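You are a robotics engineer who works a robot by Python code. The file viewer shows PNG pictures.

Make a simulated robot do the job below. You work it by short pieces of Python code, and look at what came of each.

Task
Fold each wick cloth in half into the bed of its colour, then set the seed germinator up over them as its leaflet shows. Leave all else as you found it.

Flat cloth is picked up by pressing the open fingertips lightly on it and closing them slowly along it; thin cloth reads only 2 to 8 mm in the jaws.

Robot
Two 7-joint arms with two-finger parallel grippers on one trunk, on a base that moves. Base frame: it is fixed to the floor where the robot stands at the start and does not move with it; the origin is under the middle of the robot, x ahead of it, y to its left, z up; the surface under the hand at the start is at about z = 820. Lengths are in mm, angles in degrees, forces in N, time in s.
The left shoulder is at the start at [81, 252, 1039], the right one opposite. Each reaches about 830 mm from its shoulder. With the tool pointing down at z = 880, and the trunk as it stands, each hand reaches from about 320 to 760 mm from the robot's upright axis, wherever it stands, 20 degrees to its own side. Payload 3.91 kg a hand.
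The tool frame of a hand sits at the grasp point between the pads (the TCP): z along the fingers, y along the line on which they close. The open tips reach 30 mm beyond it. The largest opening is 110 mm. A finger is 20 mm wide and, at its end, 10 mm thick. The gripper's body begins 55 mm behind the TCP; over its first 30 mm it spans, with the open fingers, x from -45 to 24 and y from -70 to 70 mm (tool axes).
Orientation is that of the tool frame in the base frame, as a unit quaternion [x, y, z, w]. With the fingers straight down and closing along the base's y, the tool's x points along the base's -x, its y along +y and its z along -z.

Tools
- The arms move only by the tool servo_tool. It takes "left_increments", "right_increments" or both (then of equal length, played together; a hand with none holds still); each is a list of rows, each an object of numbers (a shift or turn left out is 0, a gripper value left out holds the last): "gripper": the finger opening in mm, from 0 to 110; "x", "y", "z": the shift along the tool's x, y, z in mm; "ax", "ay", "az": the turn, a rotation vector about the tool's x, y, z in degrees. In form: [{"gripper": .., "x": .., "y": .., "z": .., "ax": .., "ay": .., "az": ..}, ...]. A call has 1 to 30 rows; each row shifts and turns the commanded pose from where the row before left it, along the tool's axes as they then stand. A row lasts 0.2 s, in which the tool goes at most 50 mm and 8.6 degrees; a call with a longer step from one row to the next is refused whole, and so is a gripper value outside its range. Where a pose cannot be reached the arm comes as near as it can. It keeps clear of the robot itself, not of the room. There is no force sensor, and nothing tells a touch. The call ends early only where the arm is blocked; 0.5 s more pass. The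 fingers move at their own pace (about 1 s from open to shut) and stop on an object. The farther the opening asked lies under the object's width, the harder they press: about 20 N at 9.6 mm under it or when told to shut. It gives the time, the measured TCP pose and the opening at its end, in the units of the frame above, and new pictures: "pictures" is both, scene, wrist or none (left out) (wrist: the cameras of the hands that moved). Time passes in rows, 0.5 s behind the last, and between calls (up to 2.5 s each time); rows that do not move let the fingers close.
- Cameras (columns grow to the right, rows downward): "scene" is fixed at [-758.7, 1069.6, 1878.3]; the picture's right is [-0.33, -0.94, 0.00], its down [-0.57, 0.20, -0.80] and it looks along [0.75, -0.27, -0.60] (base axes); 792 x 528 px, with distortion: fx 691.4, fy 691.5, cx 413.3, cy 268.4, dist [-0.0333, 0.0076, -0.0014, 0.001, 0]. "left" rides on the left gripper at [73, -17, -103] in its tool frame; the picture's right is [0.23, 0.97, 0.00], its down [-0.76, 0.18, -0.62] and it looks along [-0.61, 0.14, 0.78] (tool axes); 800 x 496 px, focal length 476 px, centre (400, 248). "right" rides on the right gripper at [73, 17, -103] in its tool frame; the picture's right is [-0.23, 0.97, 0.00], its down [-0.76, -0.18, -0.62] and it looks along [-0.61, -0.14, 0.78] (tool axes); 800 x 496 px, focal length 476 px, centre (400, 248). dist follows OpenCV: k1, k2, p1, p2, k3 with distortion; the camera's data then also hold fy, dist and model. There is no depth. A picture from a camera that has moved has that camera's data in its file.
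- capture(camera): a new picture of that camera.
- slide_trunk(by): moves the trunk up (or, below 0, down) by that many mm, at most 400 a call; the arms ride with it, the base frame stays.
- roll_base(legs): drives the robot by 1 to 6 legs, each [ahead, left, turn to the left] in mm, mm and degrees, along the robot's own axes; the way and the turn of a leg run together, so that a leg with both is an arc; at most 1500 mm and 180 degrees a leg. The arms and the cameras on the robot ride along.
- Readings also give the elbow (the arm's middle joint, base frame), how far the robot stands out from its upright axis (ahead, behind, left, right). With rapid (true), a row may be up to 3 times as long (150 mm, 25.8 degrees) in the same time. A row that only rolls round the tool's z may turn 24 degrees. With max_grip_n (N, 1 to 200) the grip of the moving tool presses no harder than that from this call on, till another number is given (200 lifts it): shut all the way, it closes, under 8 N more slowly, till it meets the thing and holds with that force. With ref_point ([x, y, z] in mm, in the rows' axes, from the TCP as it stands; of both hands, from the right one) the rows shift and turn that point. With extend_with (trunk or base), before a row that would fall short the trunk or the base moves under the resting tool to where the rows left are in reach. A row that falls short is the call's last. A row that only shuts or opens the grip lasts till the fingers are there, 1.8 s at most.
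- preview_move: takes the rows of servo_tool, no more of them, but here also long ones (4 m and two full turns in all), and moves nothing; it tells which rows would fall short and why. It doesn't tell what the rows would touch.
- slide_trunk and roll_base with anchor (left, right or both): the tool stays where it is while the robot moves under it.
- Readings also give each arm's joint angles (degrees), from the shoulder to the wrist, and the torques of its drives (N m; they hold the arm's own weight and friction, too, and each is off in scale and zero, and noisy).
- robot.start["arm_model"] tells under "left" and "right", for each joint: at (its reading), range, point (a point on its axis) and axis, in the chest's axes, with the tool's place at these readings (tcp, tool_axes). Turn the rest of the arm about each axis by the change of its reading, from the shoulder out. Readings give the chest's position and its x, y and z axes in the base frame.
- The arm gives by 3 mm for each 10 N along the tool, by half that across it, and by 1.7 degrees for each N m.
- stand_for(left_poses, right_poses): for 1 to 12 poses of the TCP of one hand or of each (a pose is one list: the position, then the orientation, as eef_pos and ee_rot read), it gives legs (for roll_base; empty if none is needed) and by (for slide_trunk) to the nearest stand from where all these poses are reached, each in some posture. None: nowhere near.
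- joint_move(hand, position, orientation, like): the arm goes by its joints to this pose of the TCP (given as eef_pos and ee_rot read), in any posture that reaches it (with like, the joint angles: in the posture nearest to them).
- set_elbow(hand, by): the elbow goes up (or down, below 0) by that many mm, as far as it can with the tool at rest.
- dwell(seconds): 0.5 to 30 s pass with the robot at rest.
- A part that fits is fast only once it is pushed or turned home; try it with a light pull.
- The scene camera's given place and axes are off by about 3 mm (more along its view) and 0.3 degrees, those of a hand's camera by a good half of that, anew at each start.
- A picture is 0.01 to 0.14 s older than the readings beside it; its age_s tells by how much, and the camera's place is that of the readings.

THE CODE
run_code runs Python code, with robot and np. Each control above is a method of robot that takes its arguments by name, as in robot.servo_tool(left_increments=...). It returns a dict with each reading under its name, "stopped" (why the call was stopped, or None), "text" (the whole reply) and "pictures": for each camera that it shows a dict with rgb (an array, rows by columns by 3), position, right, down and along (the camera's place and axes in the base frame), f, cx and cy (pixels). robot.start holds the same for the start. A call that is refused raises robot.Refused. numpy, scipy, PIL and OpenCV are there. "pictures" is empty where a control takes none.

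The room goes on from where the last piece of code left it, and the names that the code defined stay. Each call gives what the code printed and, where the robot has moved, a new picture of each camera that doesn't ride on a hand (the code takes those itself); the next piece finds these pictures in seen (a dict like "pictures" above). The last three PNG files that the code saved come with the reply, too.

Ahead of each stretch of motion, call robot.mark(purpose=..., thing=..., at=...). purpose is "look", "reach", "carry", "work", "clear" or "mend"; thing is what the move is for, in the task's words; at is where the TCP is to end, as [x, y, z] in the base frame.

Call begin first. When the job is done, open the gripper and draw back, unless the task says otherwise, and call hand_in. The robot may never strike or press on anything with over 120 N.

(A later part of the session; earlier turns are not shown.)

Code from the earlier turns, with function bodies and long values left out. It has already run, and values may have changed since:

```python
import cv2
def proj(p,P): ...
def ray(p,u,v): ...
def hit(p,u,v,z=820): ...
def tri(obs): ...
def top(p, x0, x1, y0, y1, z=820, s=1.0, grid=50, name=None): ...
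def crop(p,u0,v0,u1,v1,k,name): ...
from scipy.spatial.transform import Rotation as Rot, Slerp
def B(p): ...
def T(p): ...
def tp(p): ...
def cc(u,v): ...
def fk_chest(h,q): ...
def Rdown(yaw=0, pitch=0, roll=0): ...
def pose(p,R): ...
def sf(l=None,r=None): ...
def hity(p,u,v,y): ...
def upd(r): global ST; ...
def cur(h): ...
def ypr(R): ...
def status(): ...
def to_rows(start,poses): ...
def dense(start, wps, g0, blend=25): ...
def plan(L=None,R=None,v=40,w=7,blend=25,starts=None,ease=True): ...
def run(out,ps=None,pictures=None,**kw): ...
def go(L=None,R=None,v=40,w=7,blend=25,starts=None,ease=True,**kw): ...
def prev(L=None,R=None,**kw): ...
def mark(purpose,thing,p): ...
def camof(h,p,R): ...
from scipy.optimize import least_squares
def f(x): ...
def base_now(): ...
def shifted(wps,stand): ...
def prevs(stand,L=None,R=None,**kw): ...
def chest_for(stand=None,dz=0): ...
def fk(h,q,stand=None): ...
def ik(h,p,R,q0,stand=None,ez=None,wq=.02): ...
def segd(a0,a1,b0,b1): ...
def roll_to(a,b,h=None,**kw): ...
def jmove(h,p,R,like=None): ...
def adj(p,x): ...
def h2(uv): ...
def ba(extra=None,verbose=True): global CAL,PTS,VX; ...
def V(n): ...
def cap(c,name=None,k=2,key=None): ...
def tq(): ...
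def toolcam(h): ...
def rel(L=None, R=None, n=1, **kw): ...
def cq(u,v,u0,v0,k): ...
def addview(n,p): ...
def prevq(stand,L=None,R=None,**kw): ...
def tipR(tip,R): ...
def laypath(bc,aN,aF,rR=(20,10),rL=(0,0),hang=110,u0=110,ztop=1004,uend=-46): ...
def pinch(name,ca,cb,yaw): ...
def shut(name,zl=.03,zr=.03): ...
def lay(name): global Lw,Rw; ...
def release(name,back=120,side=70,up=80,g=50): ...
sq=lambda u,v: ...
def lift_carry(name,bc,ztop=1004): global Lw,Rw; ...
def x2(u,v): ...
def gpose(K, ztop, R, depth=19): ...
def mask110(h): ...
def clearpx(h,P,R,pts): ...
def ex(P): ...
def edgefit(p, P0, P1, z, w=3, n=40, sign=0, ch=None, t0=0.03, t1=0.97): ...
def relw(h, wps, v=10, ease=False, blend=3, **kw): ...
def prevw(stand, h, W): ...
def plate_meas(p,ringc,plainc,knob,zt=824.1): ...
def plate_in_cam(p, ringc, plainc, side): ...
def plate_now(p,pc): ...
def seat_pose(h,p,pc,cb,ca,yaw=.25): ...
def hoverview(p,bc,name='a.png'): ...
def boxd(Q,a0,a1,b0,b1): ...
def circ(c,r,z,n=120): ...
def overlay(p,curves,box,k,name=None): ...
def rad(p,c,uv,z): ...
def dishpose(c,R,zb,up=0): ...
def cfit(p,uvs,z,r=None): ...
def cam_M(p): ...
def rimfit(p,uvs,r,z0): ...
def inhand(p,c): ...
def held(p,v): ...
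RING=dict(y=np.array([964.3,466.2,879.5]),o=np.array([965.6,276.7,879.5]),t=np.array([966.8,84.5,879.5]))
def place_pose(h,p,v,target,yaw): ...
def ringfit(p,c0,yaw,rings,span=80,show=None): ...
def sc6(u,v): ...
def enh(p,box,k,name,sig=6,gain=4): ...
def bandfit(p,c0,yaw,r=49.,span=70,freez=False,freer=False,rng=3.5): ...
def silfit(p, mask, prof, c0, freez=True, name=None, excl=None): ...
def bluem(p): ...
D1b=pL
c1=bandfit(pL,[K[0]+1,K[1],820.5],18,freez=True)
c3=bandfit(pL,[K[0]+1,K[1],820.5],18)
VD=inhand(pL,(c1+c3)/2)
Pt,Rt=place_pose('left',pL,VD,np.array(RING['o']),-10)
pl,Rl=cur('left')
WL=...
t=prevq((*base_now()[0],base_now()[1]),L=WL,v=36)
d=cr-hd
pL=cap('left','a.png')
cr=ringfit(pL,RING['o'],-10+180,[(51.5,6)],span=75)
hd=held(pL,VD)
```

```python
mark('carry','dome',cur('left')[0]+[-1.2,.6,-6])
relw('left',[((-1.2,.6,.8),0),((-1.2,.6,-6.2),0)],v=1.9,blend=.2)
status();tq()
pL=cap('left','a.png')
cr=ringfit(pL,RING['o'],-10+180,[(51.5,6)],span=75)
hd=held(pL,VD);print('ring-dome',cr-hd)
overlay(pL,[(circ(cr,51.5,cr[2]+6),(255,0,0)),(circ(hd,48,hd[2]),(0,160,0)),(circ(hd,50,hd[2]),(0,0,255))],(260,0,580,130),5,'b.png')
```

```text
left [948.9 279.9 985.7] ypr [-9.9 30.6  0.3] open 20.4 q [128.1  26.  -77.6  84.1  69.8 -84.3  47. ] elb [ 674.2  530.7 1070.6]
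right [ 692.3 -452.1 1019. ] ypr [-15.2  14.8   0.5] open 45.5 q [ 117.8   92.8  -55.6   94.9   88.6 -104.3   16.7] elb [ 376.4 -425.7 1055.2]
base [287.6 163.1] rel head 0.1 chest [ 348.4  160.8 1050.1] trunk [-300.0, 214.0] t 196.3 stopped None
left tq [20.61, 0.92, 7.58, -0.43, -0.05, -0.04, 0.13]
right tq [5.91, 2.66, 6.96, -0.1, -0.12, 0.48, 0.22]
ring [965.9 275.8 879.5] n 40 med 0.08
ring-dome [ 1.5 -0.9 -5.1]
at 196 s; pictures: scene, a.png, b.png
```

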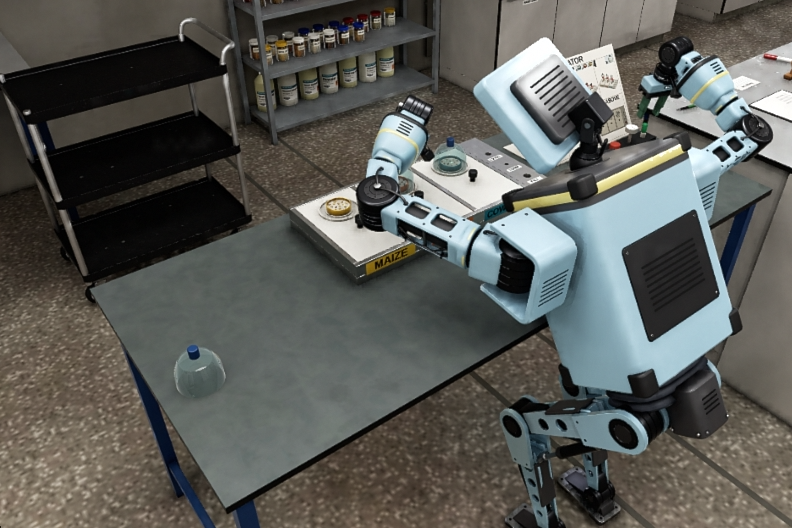

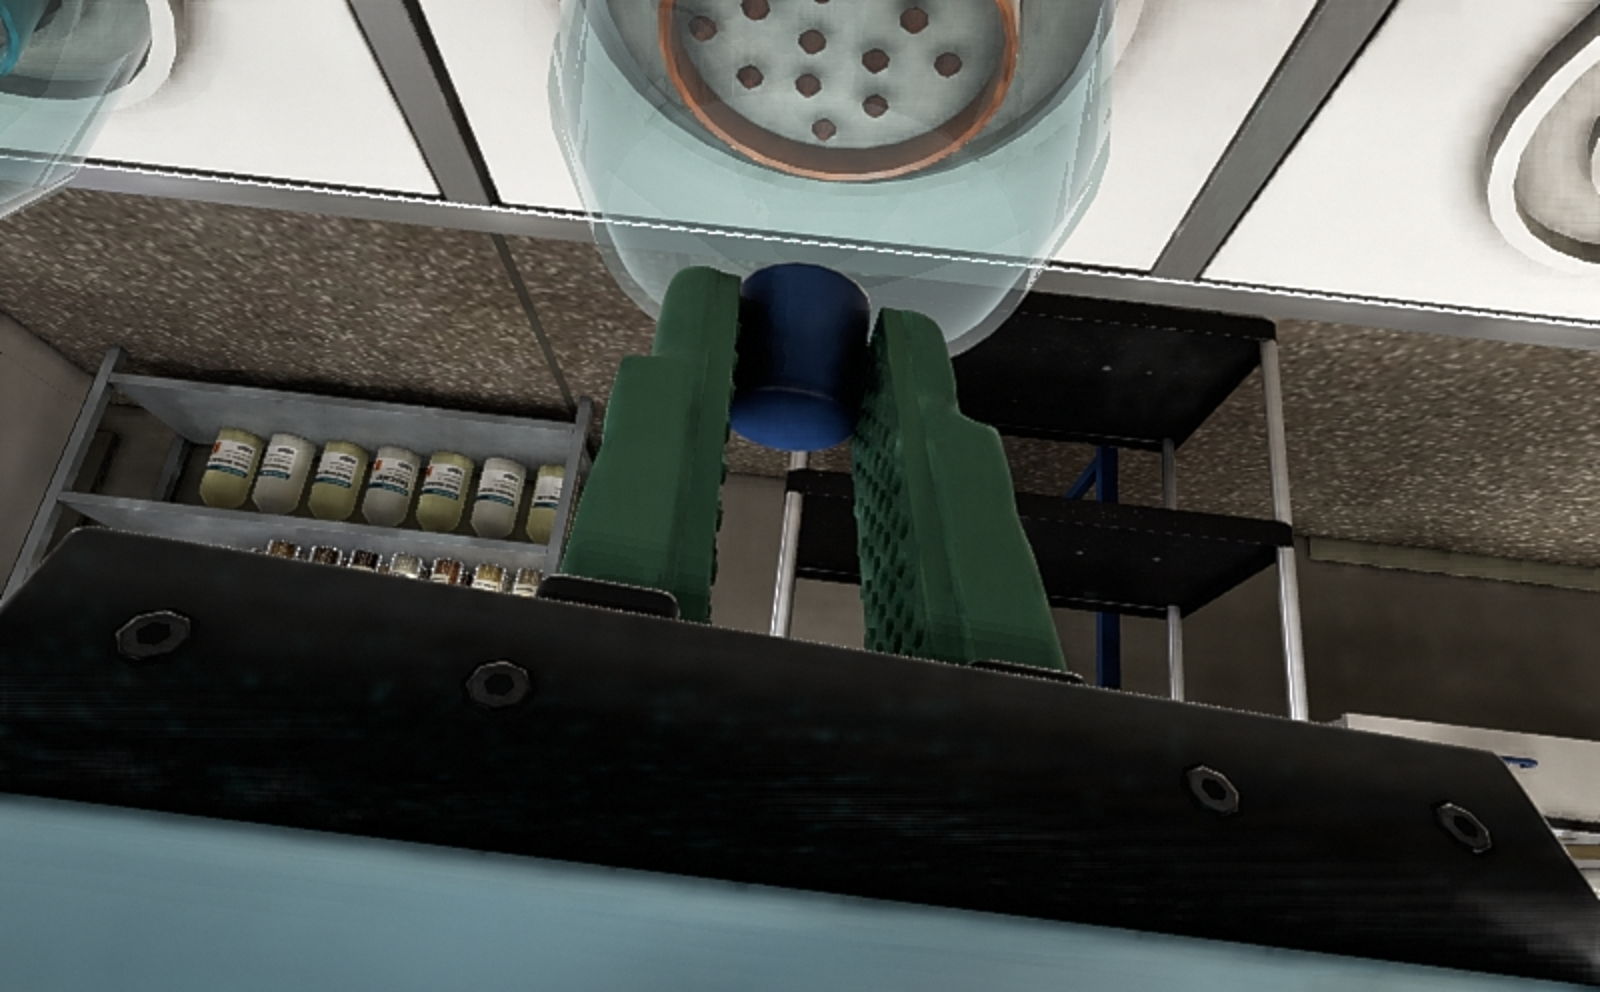

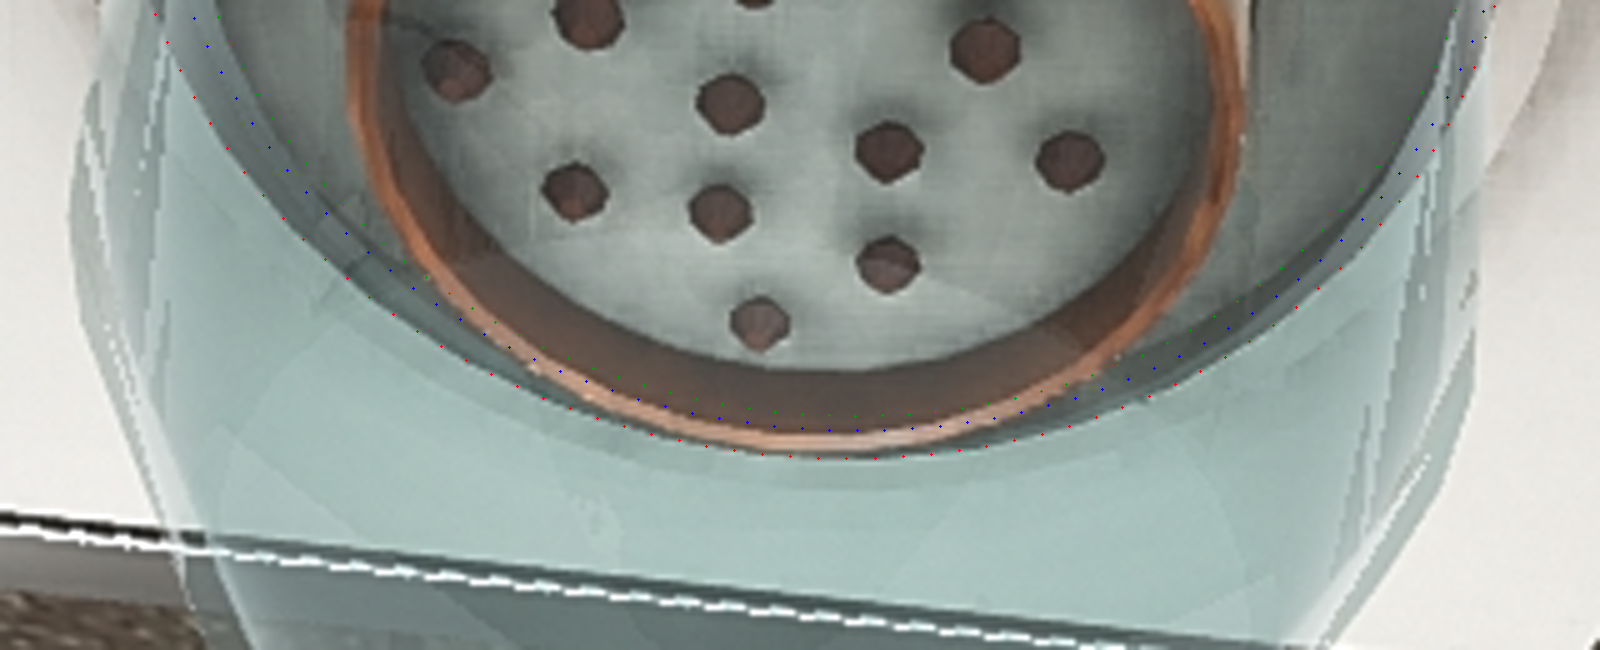

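```python
mark('mend','dome',cur('left')[0]+[1,-.6,1.5])
relw('left',[((0,0,6),0),((1.0,-.6,9.5),0),((1.0,-.6,7.8),0)],v=3.5,blend=.2)
status();tq()
pL=cap('left','a.png')
cr=ringfit(pL,RING['o'],-10+180,[(51.5,6)],span=75)
hd=held(pL,VD);print('ring-dome',cr-hd)
overlay(pL,[(circ(cr,51.5,cr[2]+6),(255,0,0)),(circ(hd,48,hd[2]),(0,160,0)),(circ(hd,50,hd[2]),(0,0,255))],(260,0,580,130),5,'b.png')
# has the dome moved in the hand? overlay of the edges with the picture at the pick
def edges(p): 
    g=cv2.GaussianBlur(p['rgb'].astype(np.float32).mean(2),(0,0),.8);return np.clip(np.hypot(cv2.Sobel(g,5,1,0),cv2.Sobel(g,5,0,1))*5,0,255).astype(np.uint8)
e=np.dstack([edges(D1b),edges(pL),edges(pL)]);crop(dict(rgb=e),260,0,580,240,5,'c.png')
```

```text
left [952.4 280.8 990.1] ypr [-9.8 30.   0.1] open 20.4 q [128.4  25.6 -77.1  82.8  70.5 -84.8  46.1] elb [ 675.1  530.9 1069.8]
right [ 693.  -451.9 1019. ] ypr [-15.2  14.6   0.3] open 45.5 q [ 117.8   92.8  -55.5   94.9   88.6 -104.3   16.7] elb [ 376.4 -425.7 1055.2]
base [287.6 163.1] rel head 0.1 chest [ 349.4  161.9 1048.9] trunk [-300.0, 214.0] t 197.3 stopped None
left tq [27.13, -0.12, 11.18, -0.06, -0.58, 0.72, 0.03]
right tq [6.18, 2.33, 7.14, 0.0, -0.05, 0.47, 0.24]
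ring [965.  275.7 878.3] n 38 med 0.08
ring-dome [-0.1 -1.8 -8.1]
at 197 s; pictures: scene, a.png, b.png, c.png
```

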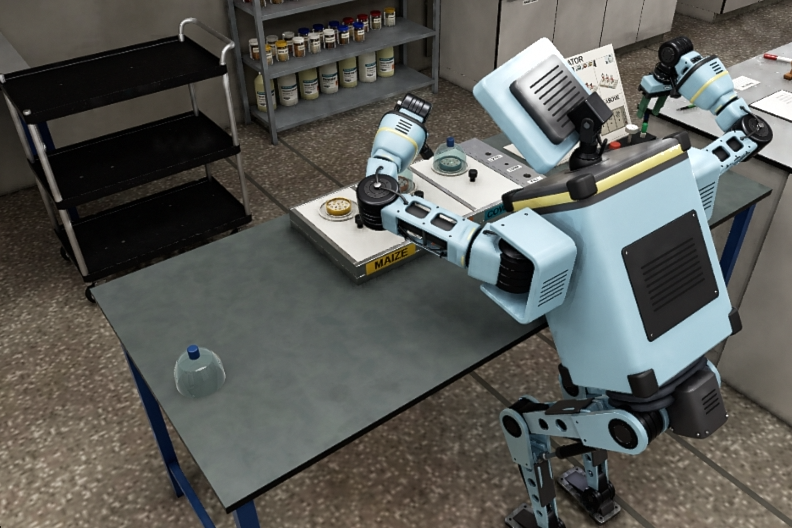

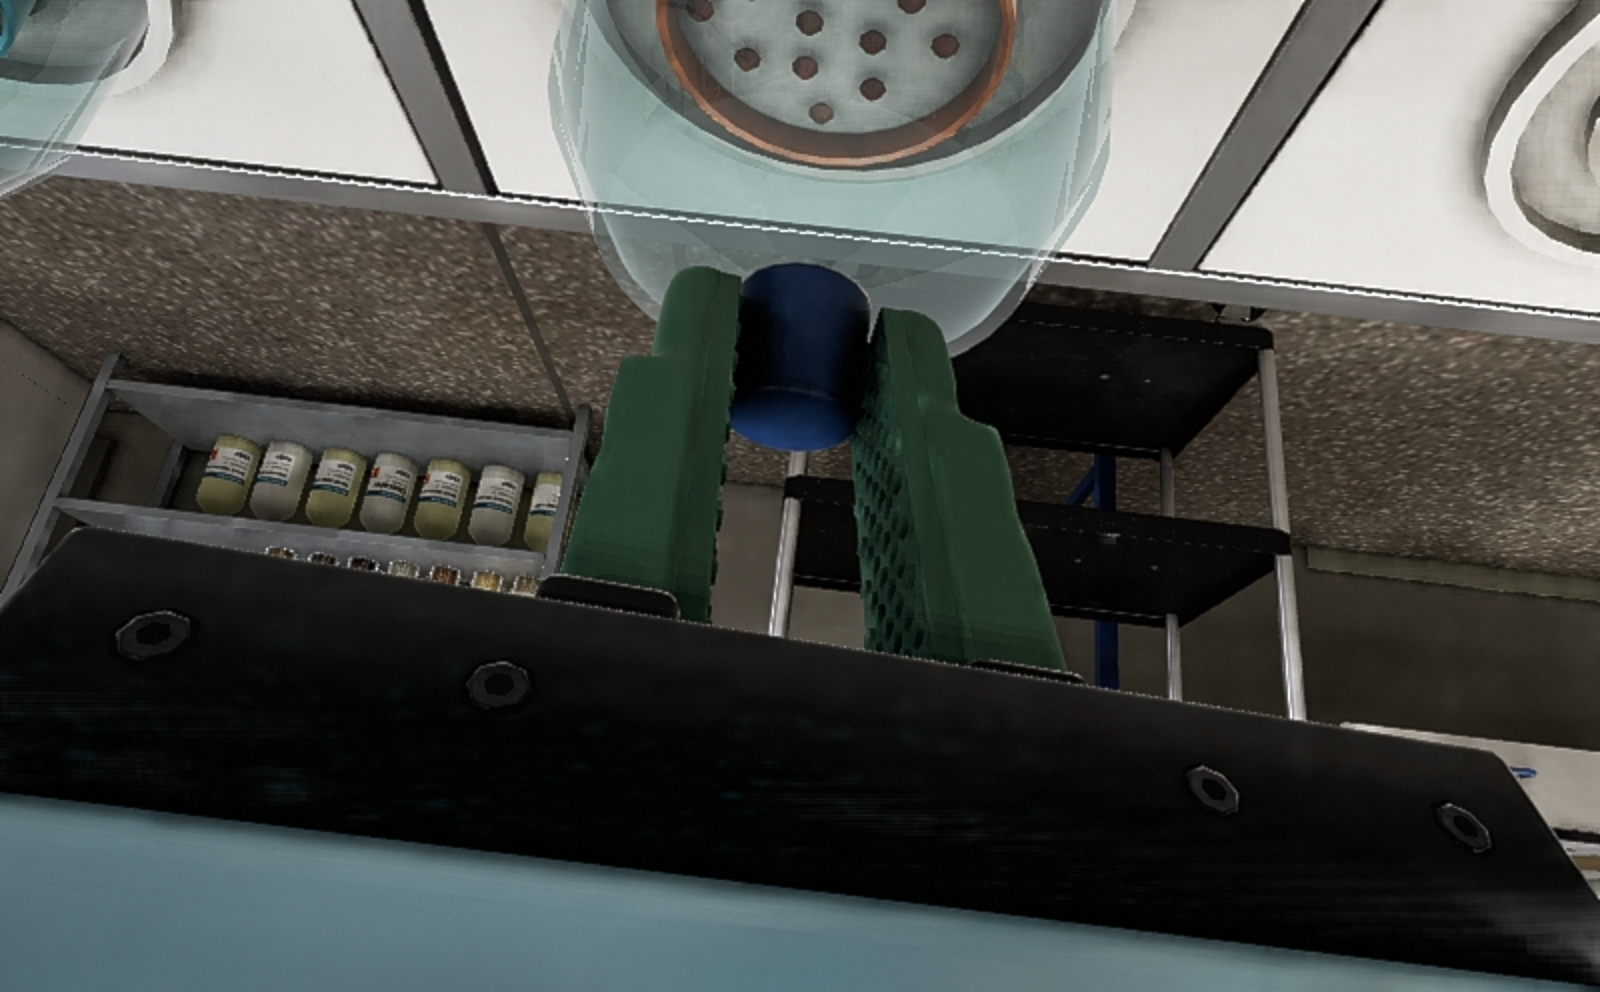

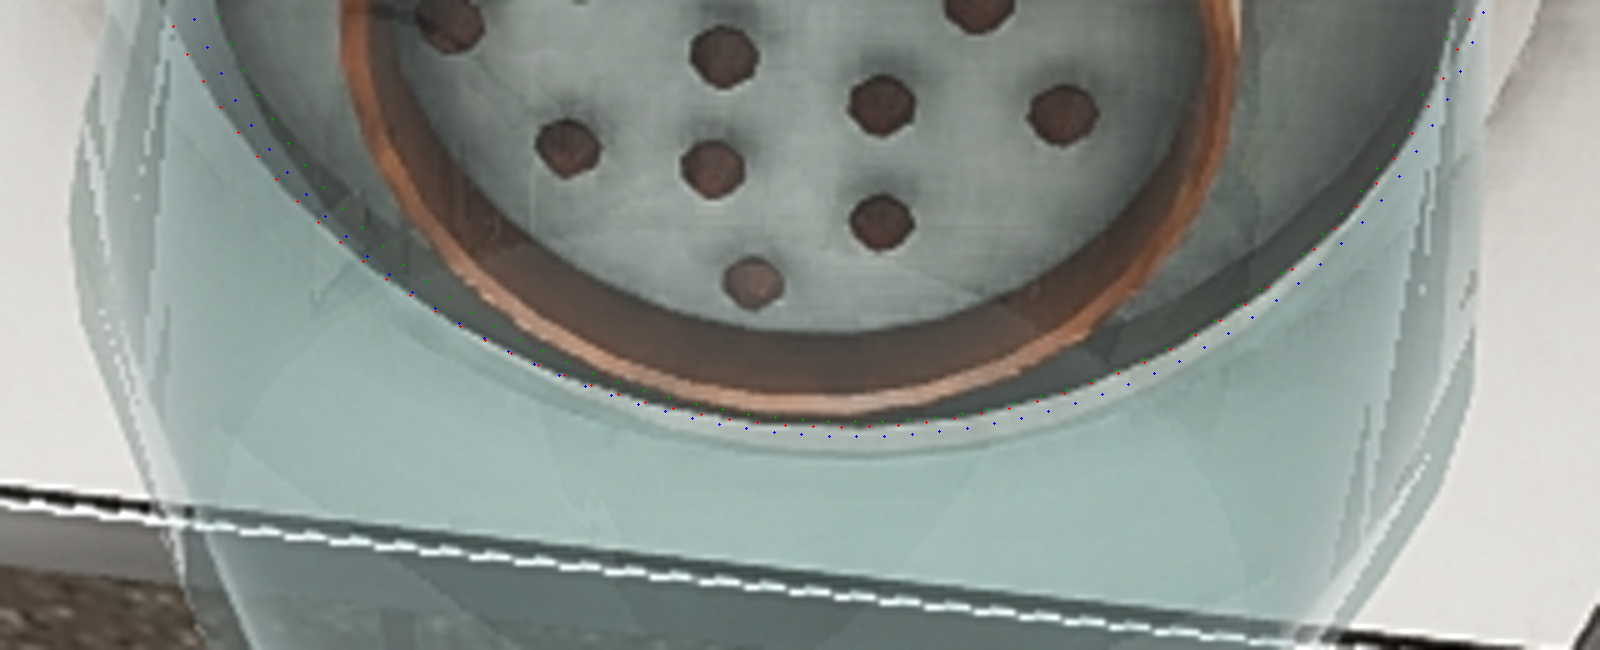

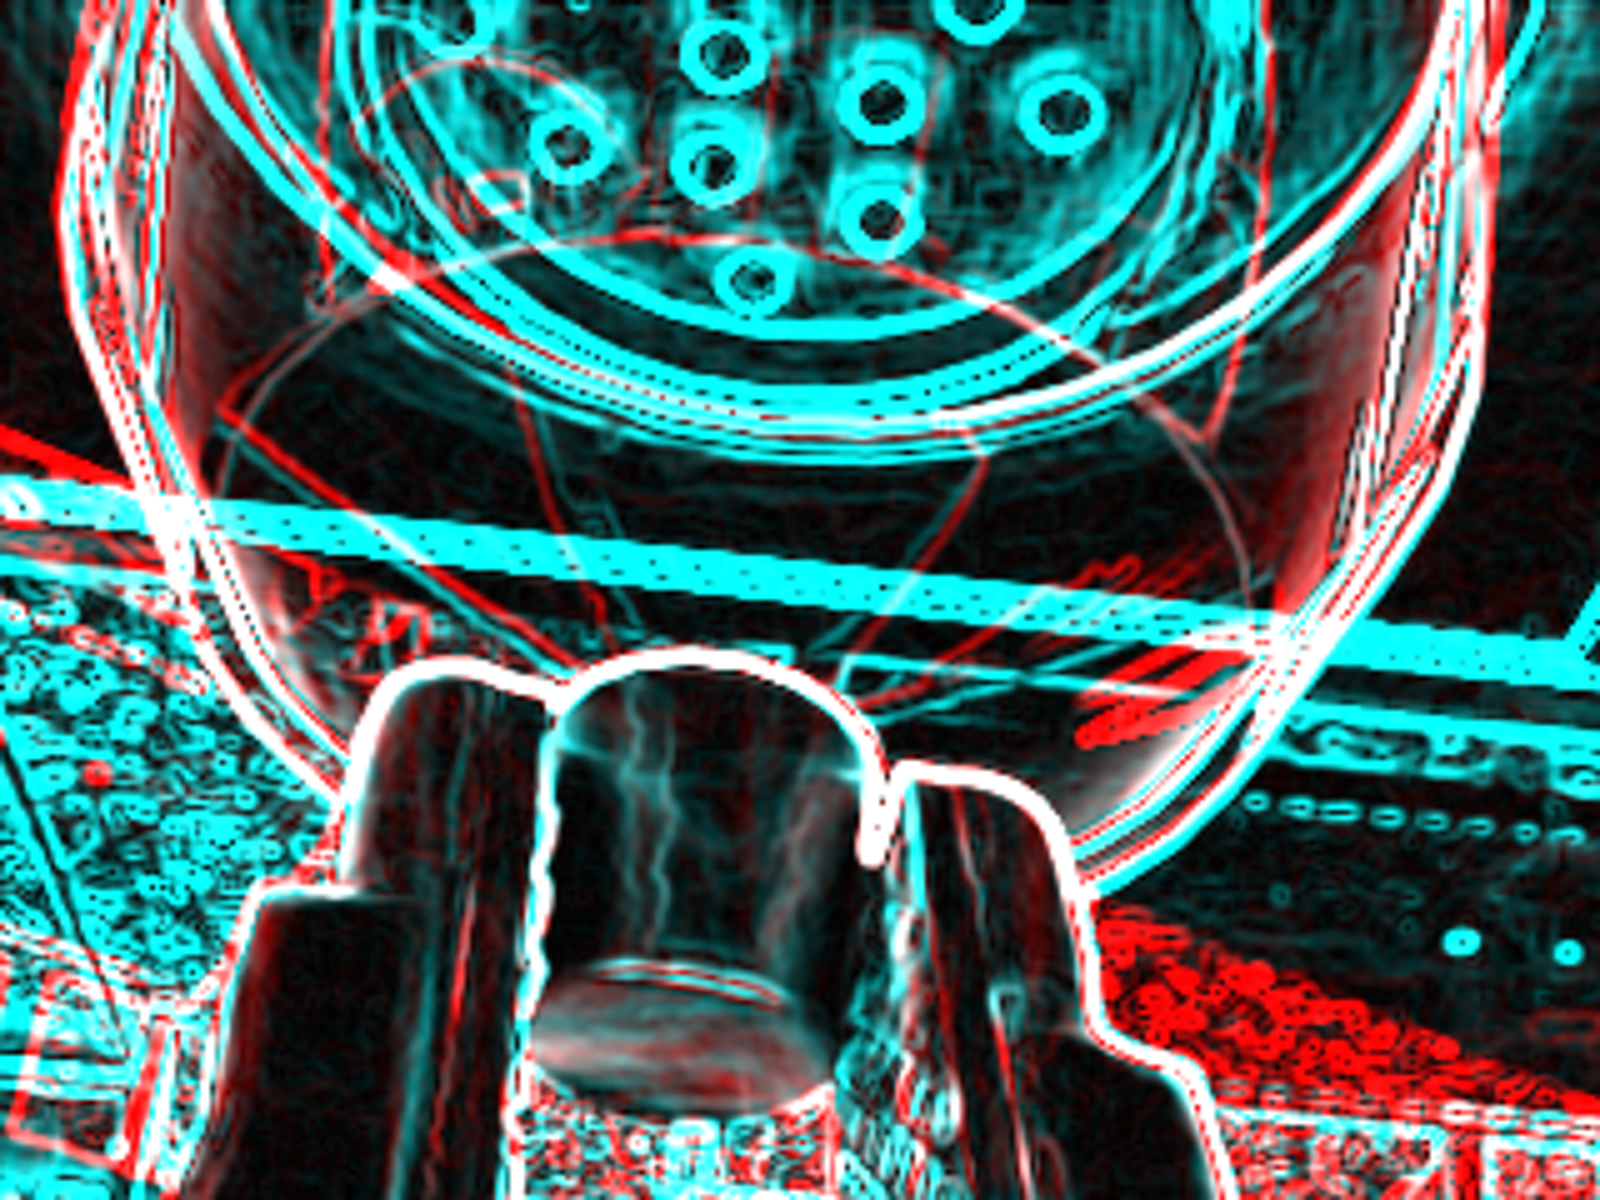

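```python
def tint(p):
    x=p['rgb'].astype(np.float32)+8;return cv2.GaussianBlur(np.log(x[...,1]+x[...,2])-np.log(2*x[...,0]),(0,0),.6)
tn=tint(pL);im=np.clip((tn-0.0)*1400,0,255).astype(np.uint8)
q=dict(pL);q['rgb']=np.dstack([im]*3)
P,Rr_=cur('left');piv=P+Rr_[:,2]*21
def domec(th,r,dz=0,ph=0):
    Rt_=(Rot.from_rotvec(-Rr_[:,1]*np.radians(th))*Rot.from_rotvec(np.cross(Rr_[:,1],[0,0,1])*np.radians(ph))).as_matrix()
    return (circ(hd,r,hd[2]+dz)-piv)@Rt_.T+piv
overlay(q,[(domec(0,48),(0,200,0)),(domec(1.4,48),(255,0,0))],(260,0,580,130),5,'a.png')
crop(pL,260,0,580,130,5,'b.png')
print(domec(1.4,48)[:-1].mean(0)-hd)
```

```text
[ 2.1 -0.4  0.1]
at 197 s; pictures: a.png, b.png
```

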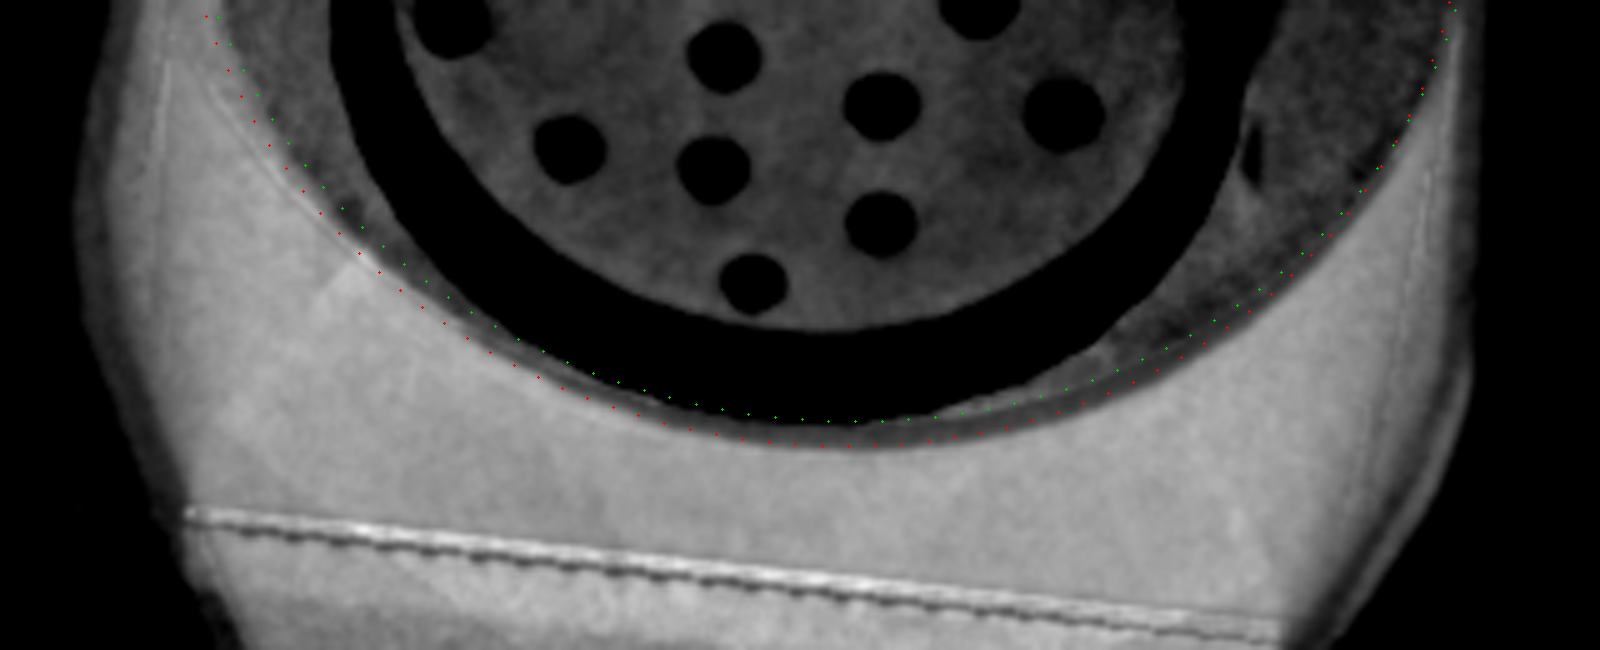

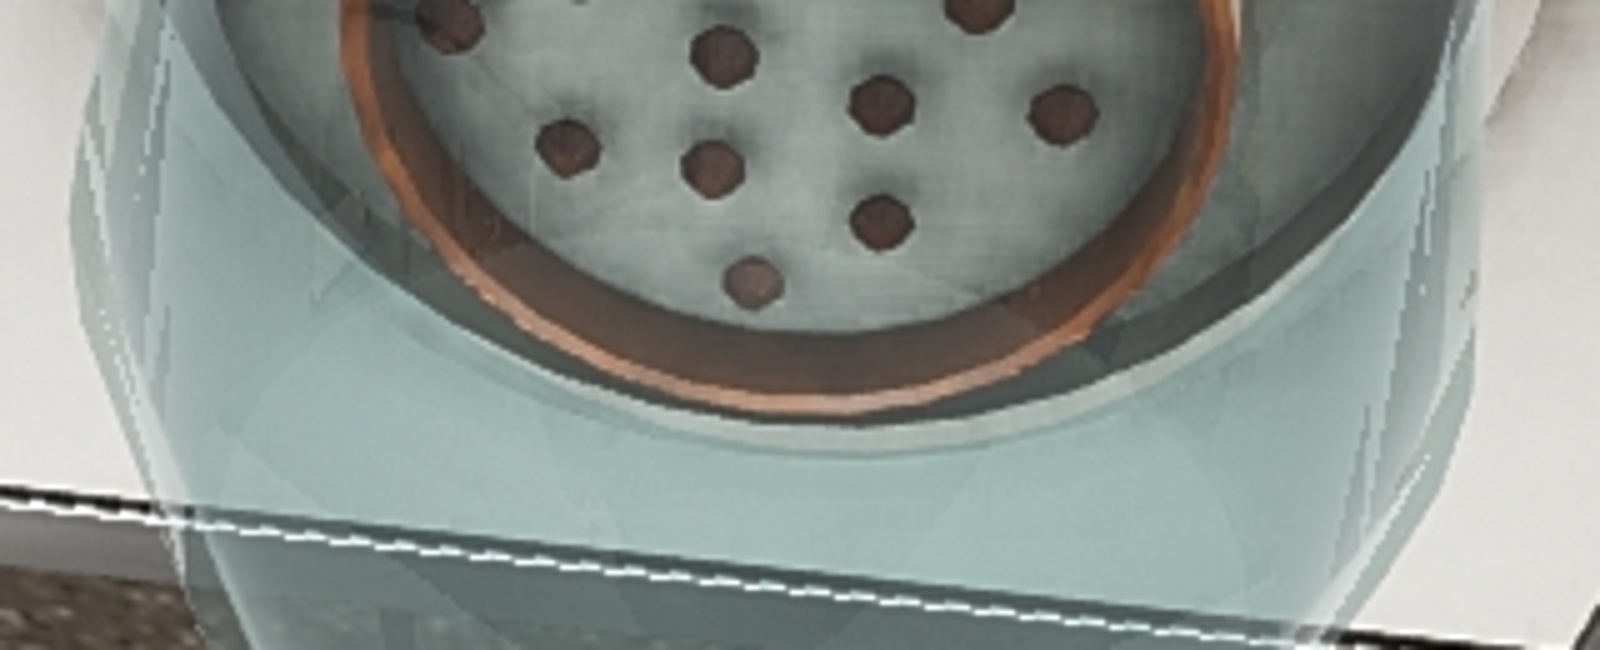

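```python
def domefit(p,VD,span=80,name=None):
    tn=tint(p);P,Rr_=cur('left');piv=P+Rr_[:,2]*21;hd=held(p,VD);yaw=ypr(Rr_)[0]
    def Rm(x): return (Rot.from_rotvec(-Rr_[:,1]*np.radians(x[0]))*Rot.from_rotvec(np.cross(Rr_[:,1],[0,0,1])*np.radians(x[1]))).as_matrix()
    x=np.zeros(2)
    for it in range(3):
        obs=[]
        for t in np.radians(np.linspace(-span,span,61)+yaw):
            s=np.arange(-5,5.01,.1)*(1 if it==0 else .4);Q=np.c_[hd[0]+(48+s)*np.cos(t),hd[1]+(48+s)*np.sin(t),np.full(len(s),hd[2])]
            uv=proj(p,(Q-piv)@Rm(x).T+piv).astype(np.float32)
            if uv.min()<1: continue
            pr=np.clip(cv2.remap(tn,uv[None,:,0],uv[None,:,1],cv2.INTER_CUBIC)[0],.05,.11);gr=np.gradient(cv2.GaussianBlur(pr[None],(0,0),3)[0]);i=gr.argmax()
            if 2<i<len(s)-3: obs.append(uv[i])
        def f(x):
            M=Rm(x);c=M@(hd-piv)+piv;n=M[:,2];o=[]
            for uv in obs:
                d=ray(p,*uv);X=p['position']+d*((c-p['position'])@n)/(d@n);o.append(np.linalg.norm(X-c)-48)
            return o
        s=least_squares(f,x,loss='cauchy',f_scale=.3);x=s.x
    c=Rm(x)@(hd-piv)+piv
    print('dome tilt',x.round(2),'centre',c,'n',len(obs),'med',np.median(np.abs(s.fun)).round(2))
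    if name:
        q=dict(p);q['rgb']=np.dstack([np.clip(tn*1400,0,255).astype(np.uint8)]*3)
        overlay(q,[((circ(hd,48,hd[2])-piv)@Rm(x).T+piv,(255,0,0))],(260,0,580,130),5,name)
    return c,Rm(x)
cd,Md=domefit(pL,VD,name='a.png');print('ring-dome',cr-cd)
```

```text
dome tilt [1.5 0.6] centre [967.4 277.9 886.4] n 58 med 0.21
ring-dome [-2.5 -2.2 -8.2]
at 197 s; pictures: a.png
```

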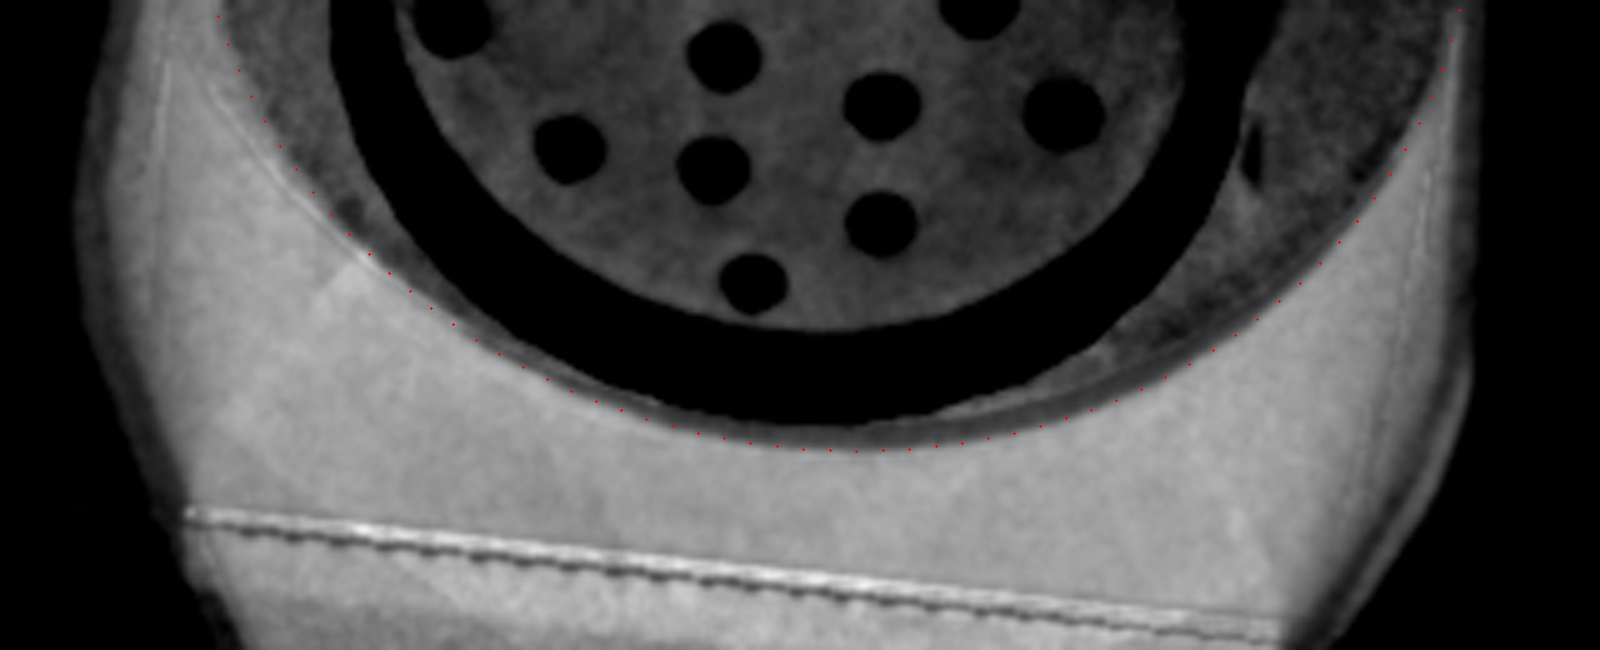

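```python
P,Rr_=cur('left');Mi=Rot.from_rotvec(Rr_[:,1]*np.radians(1.5)).as_matrix()
tgt=np.array([cr[0],cr[1],cd[2]-.7])
Pn=tgt+Mi@(P-cd);print(Pn-P,ypr(Mi@Rr_))
mark('mend','dome',Pn)
go(L=[(Pn,Mi@Rr_)],v=2.5,ease=False)
status()
pL=cap('left','b.png')
cr=ringfit(pL,RING['o'],-10+180,[(51.5,6)],span=75)
cd,Md=domefit(pL,VD,name='a.png');print('ring-dome',cr-cd)
```

```text
[ 0.2 -2.7 -0.3] [-9.8 28.5  0.1]
left [952.7 276.6 990.4] ypr [-9.8 28.7  0.1] open 20.4 q [128.6  24.7 -77.1  81.5  71.3 -85.5  45.7] elb [ 677.9  529.5 1071.4]
right [ 692.9 -451.8 1019. ] ypr [-15.2  14.6   0.3] open 45.5 q [ 117.8   92.8  -55.6   94.9   88.6 -104.3   16.7] elb [ 376.4 -425.7 1055.2]
base [287.6 163.1] rel head 0.1 chest [ 349.3  161.9 1048.9] trunk [-300.0, 214.0] t 198.2 stopped None
ring [965.8 273.7 879.5] n 39 med 0.07
dome tilt [1.  0.5] centre [965.8 272.5 886.9] n 58 med 0.27
ring-dome [-0.   1.2 -7.4]
at 198 s; pictures: scene, b.png, a.png
```

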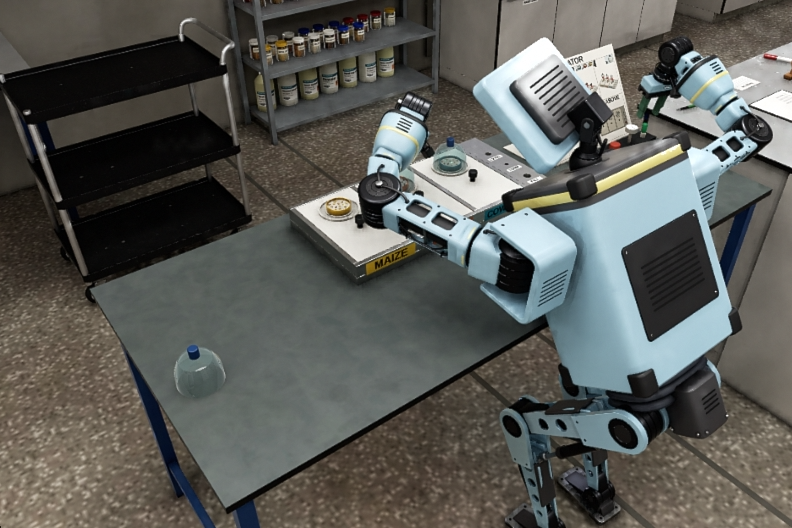

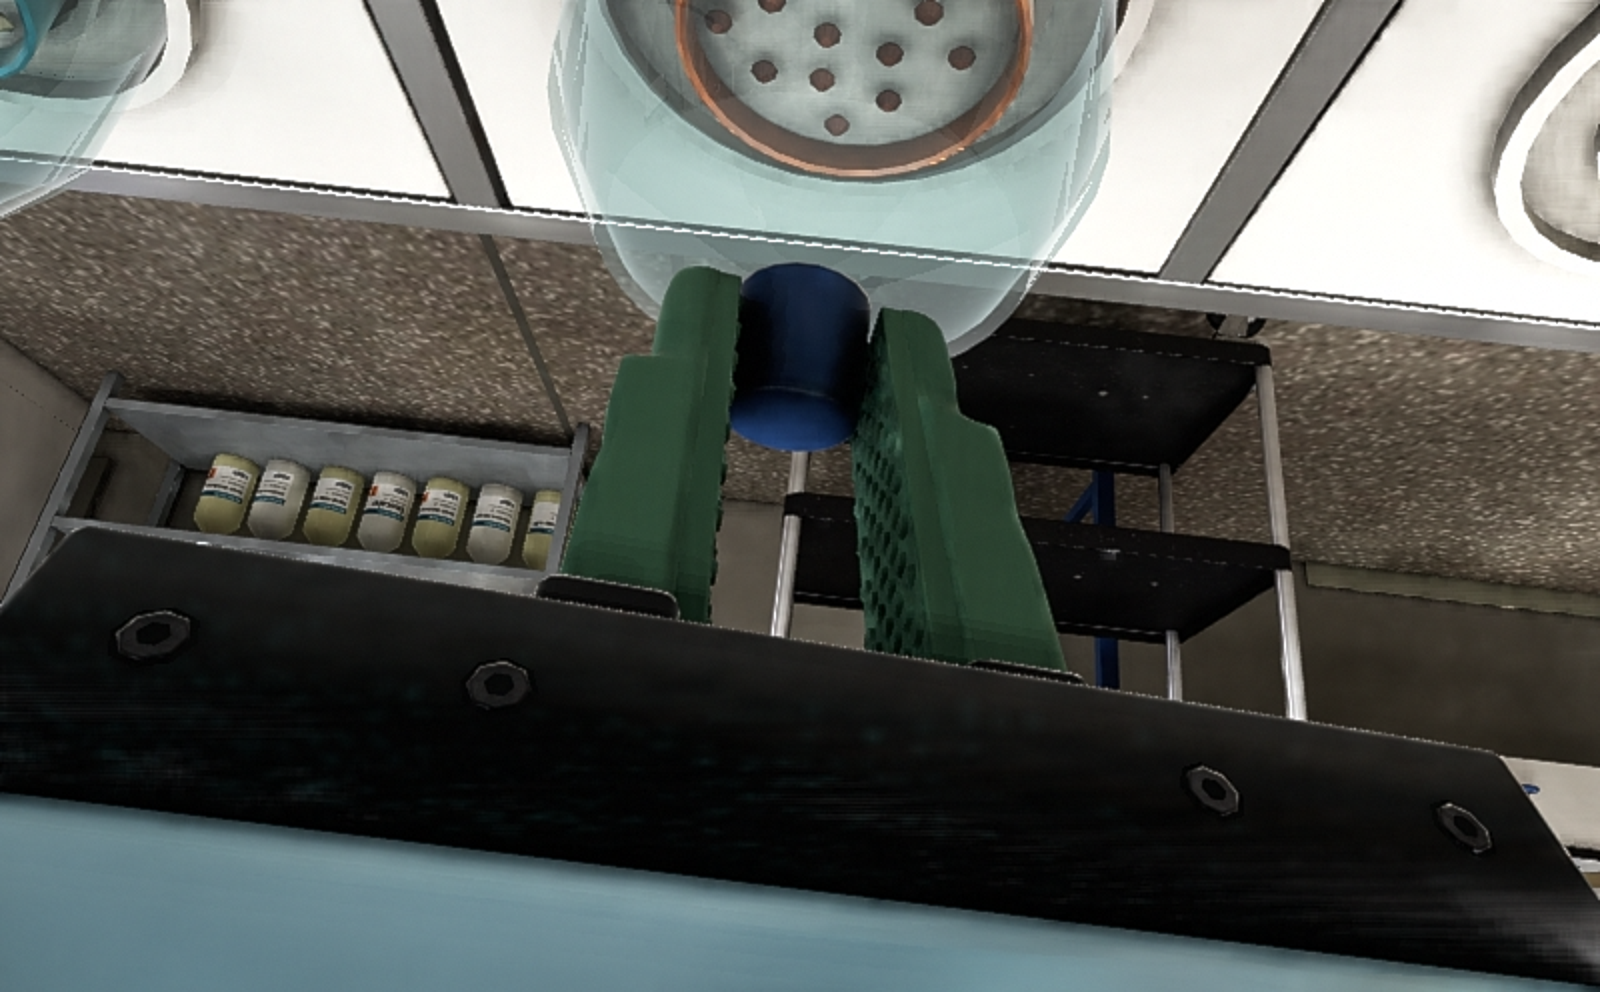

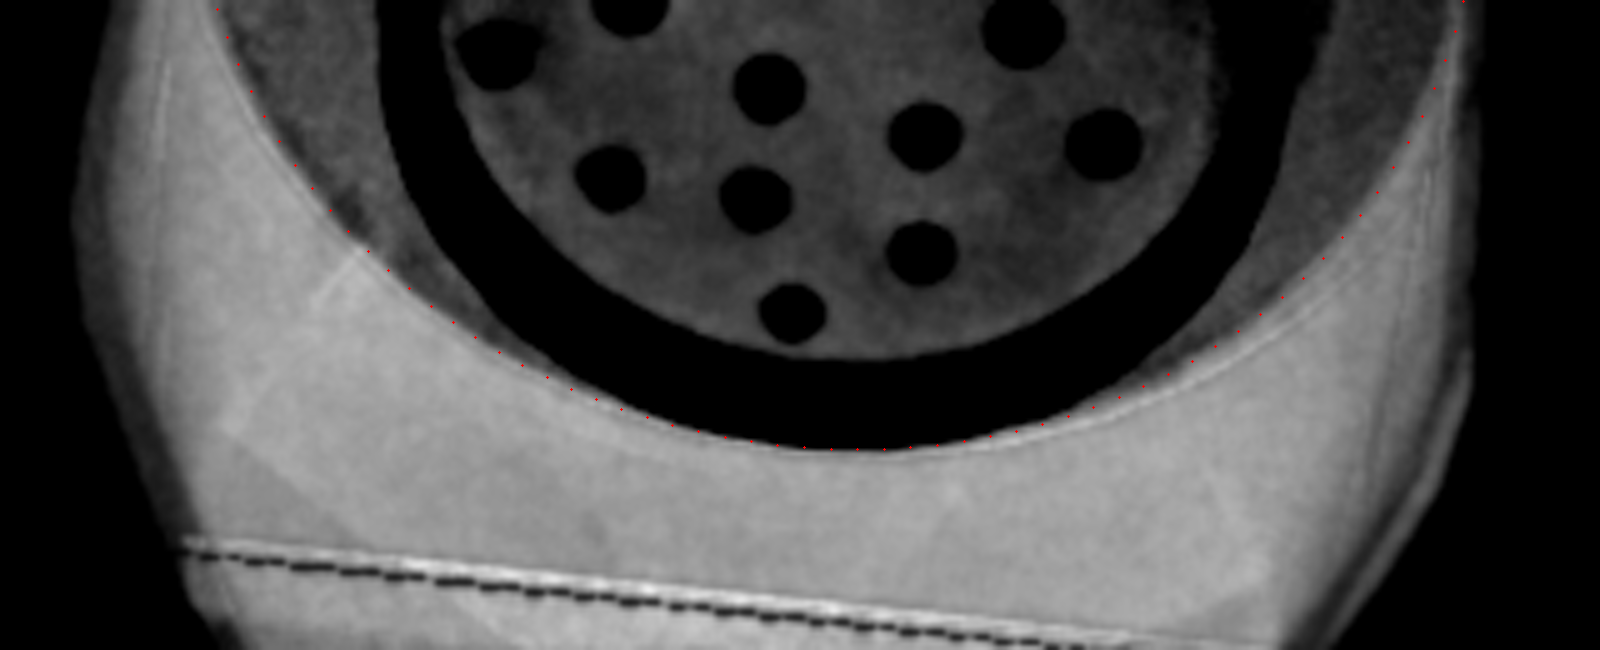

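```python
P,Rr_=cur('left');piv=P+Rr_[:,2]*21;hd=held(pL,VD)
M=(Rot.from_rotvec(-Rr_[:,1]*np.radians(1.5))*Rot.from_rotvec(np.cross(Rr_[:,1],[0,0,1])*np.radians(.55))).as_matrix()
VD2=inhand(pL,M@(hd-piv)+piv);d=cr-held(pL,VD2);print(d)
mark('carry','dome',P+d)
relw('left',[((d[0]*.9,d[1]*.8,-.2),0),((d[0]*.9,d[1]*.8,-3.4),0)],v=1.2,blend=.1)
status();tq()
pL=cap('left','b.png')
cr=ringfit(pL,RING['o'],-10+180,[(51.5,6)],span=75)
print('ring-dome',cr-held(pL,VD2))
cd,Md=domefit(pL,VD2,name='a.png')
```

```text
[-0.7  1.3 -7.4]
left [952.6 276.7 986.2] ypr [-9.8 28.7  0.1] open 20.4 q [128.2  24.9 -77.2  81.9  71.  -85.3  45.9] elb [ 676.9  526.9 1072.8]
right [ 693.  -451.9 1018.9] ypr [-15.2  14.6   0.3] open 45.5 q [ 117.8   92.8  -55.6   94.9   88.6 -104.3   16.7] elb [ 376.4 -425.7 1055.2]
base [287.6 163.1] rel head 0.1 chest [ 349.3  161.9 1048.9] trunk [-300.0, 214.0] t 199.2 stopped None
left tq [26.73, 0.08, 11.27, -0.04, -0.53, 0.71, 0.0]
right tq [6.1, 2.43, 7.16, -0.03, -0.09, 0.49, 0.23]
ring [965.3 275.4 878.7] n 40 med 0.07
ring-dome [-0.2  0.3 -4.1]
dome tilt [-0.1  0.2] centre [965.5 275.5 882.9] n 36 med 0.41
at 199 s; pictures: scene, b.png, a.png
```

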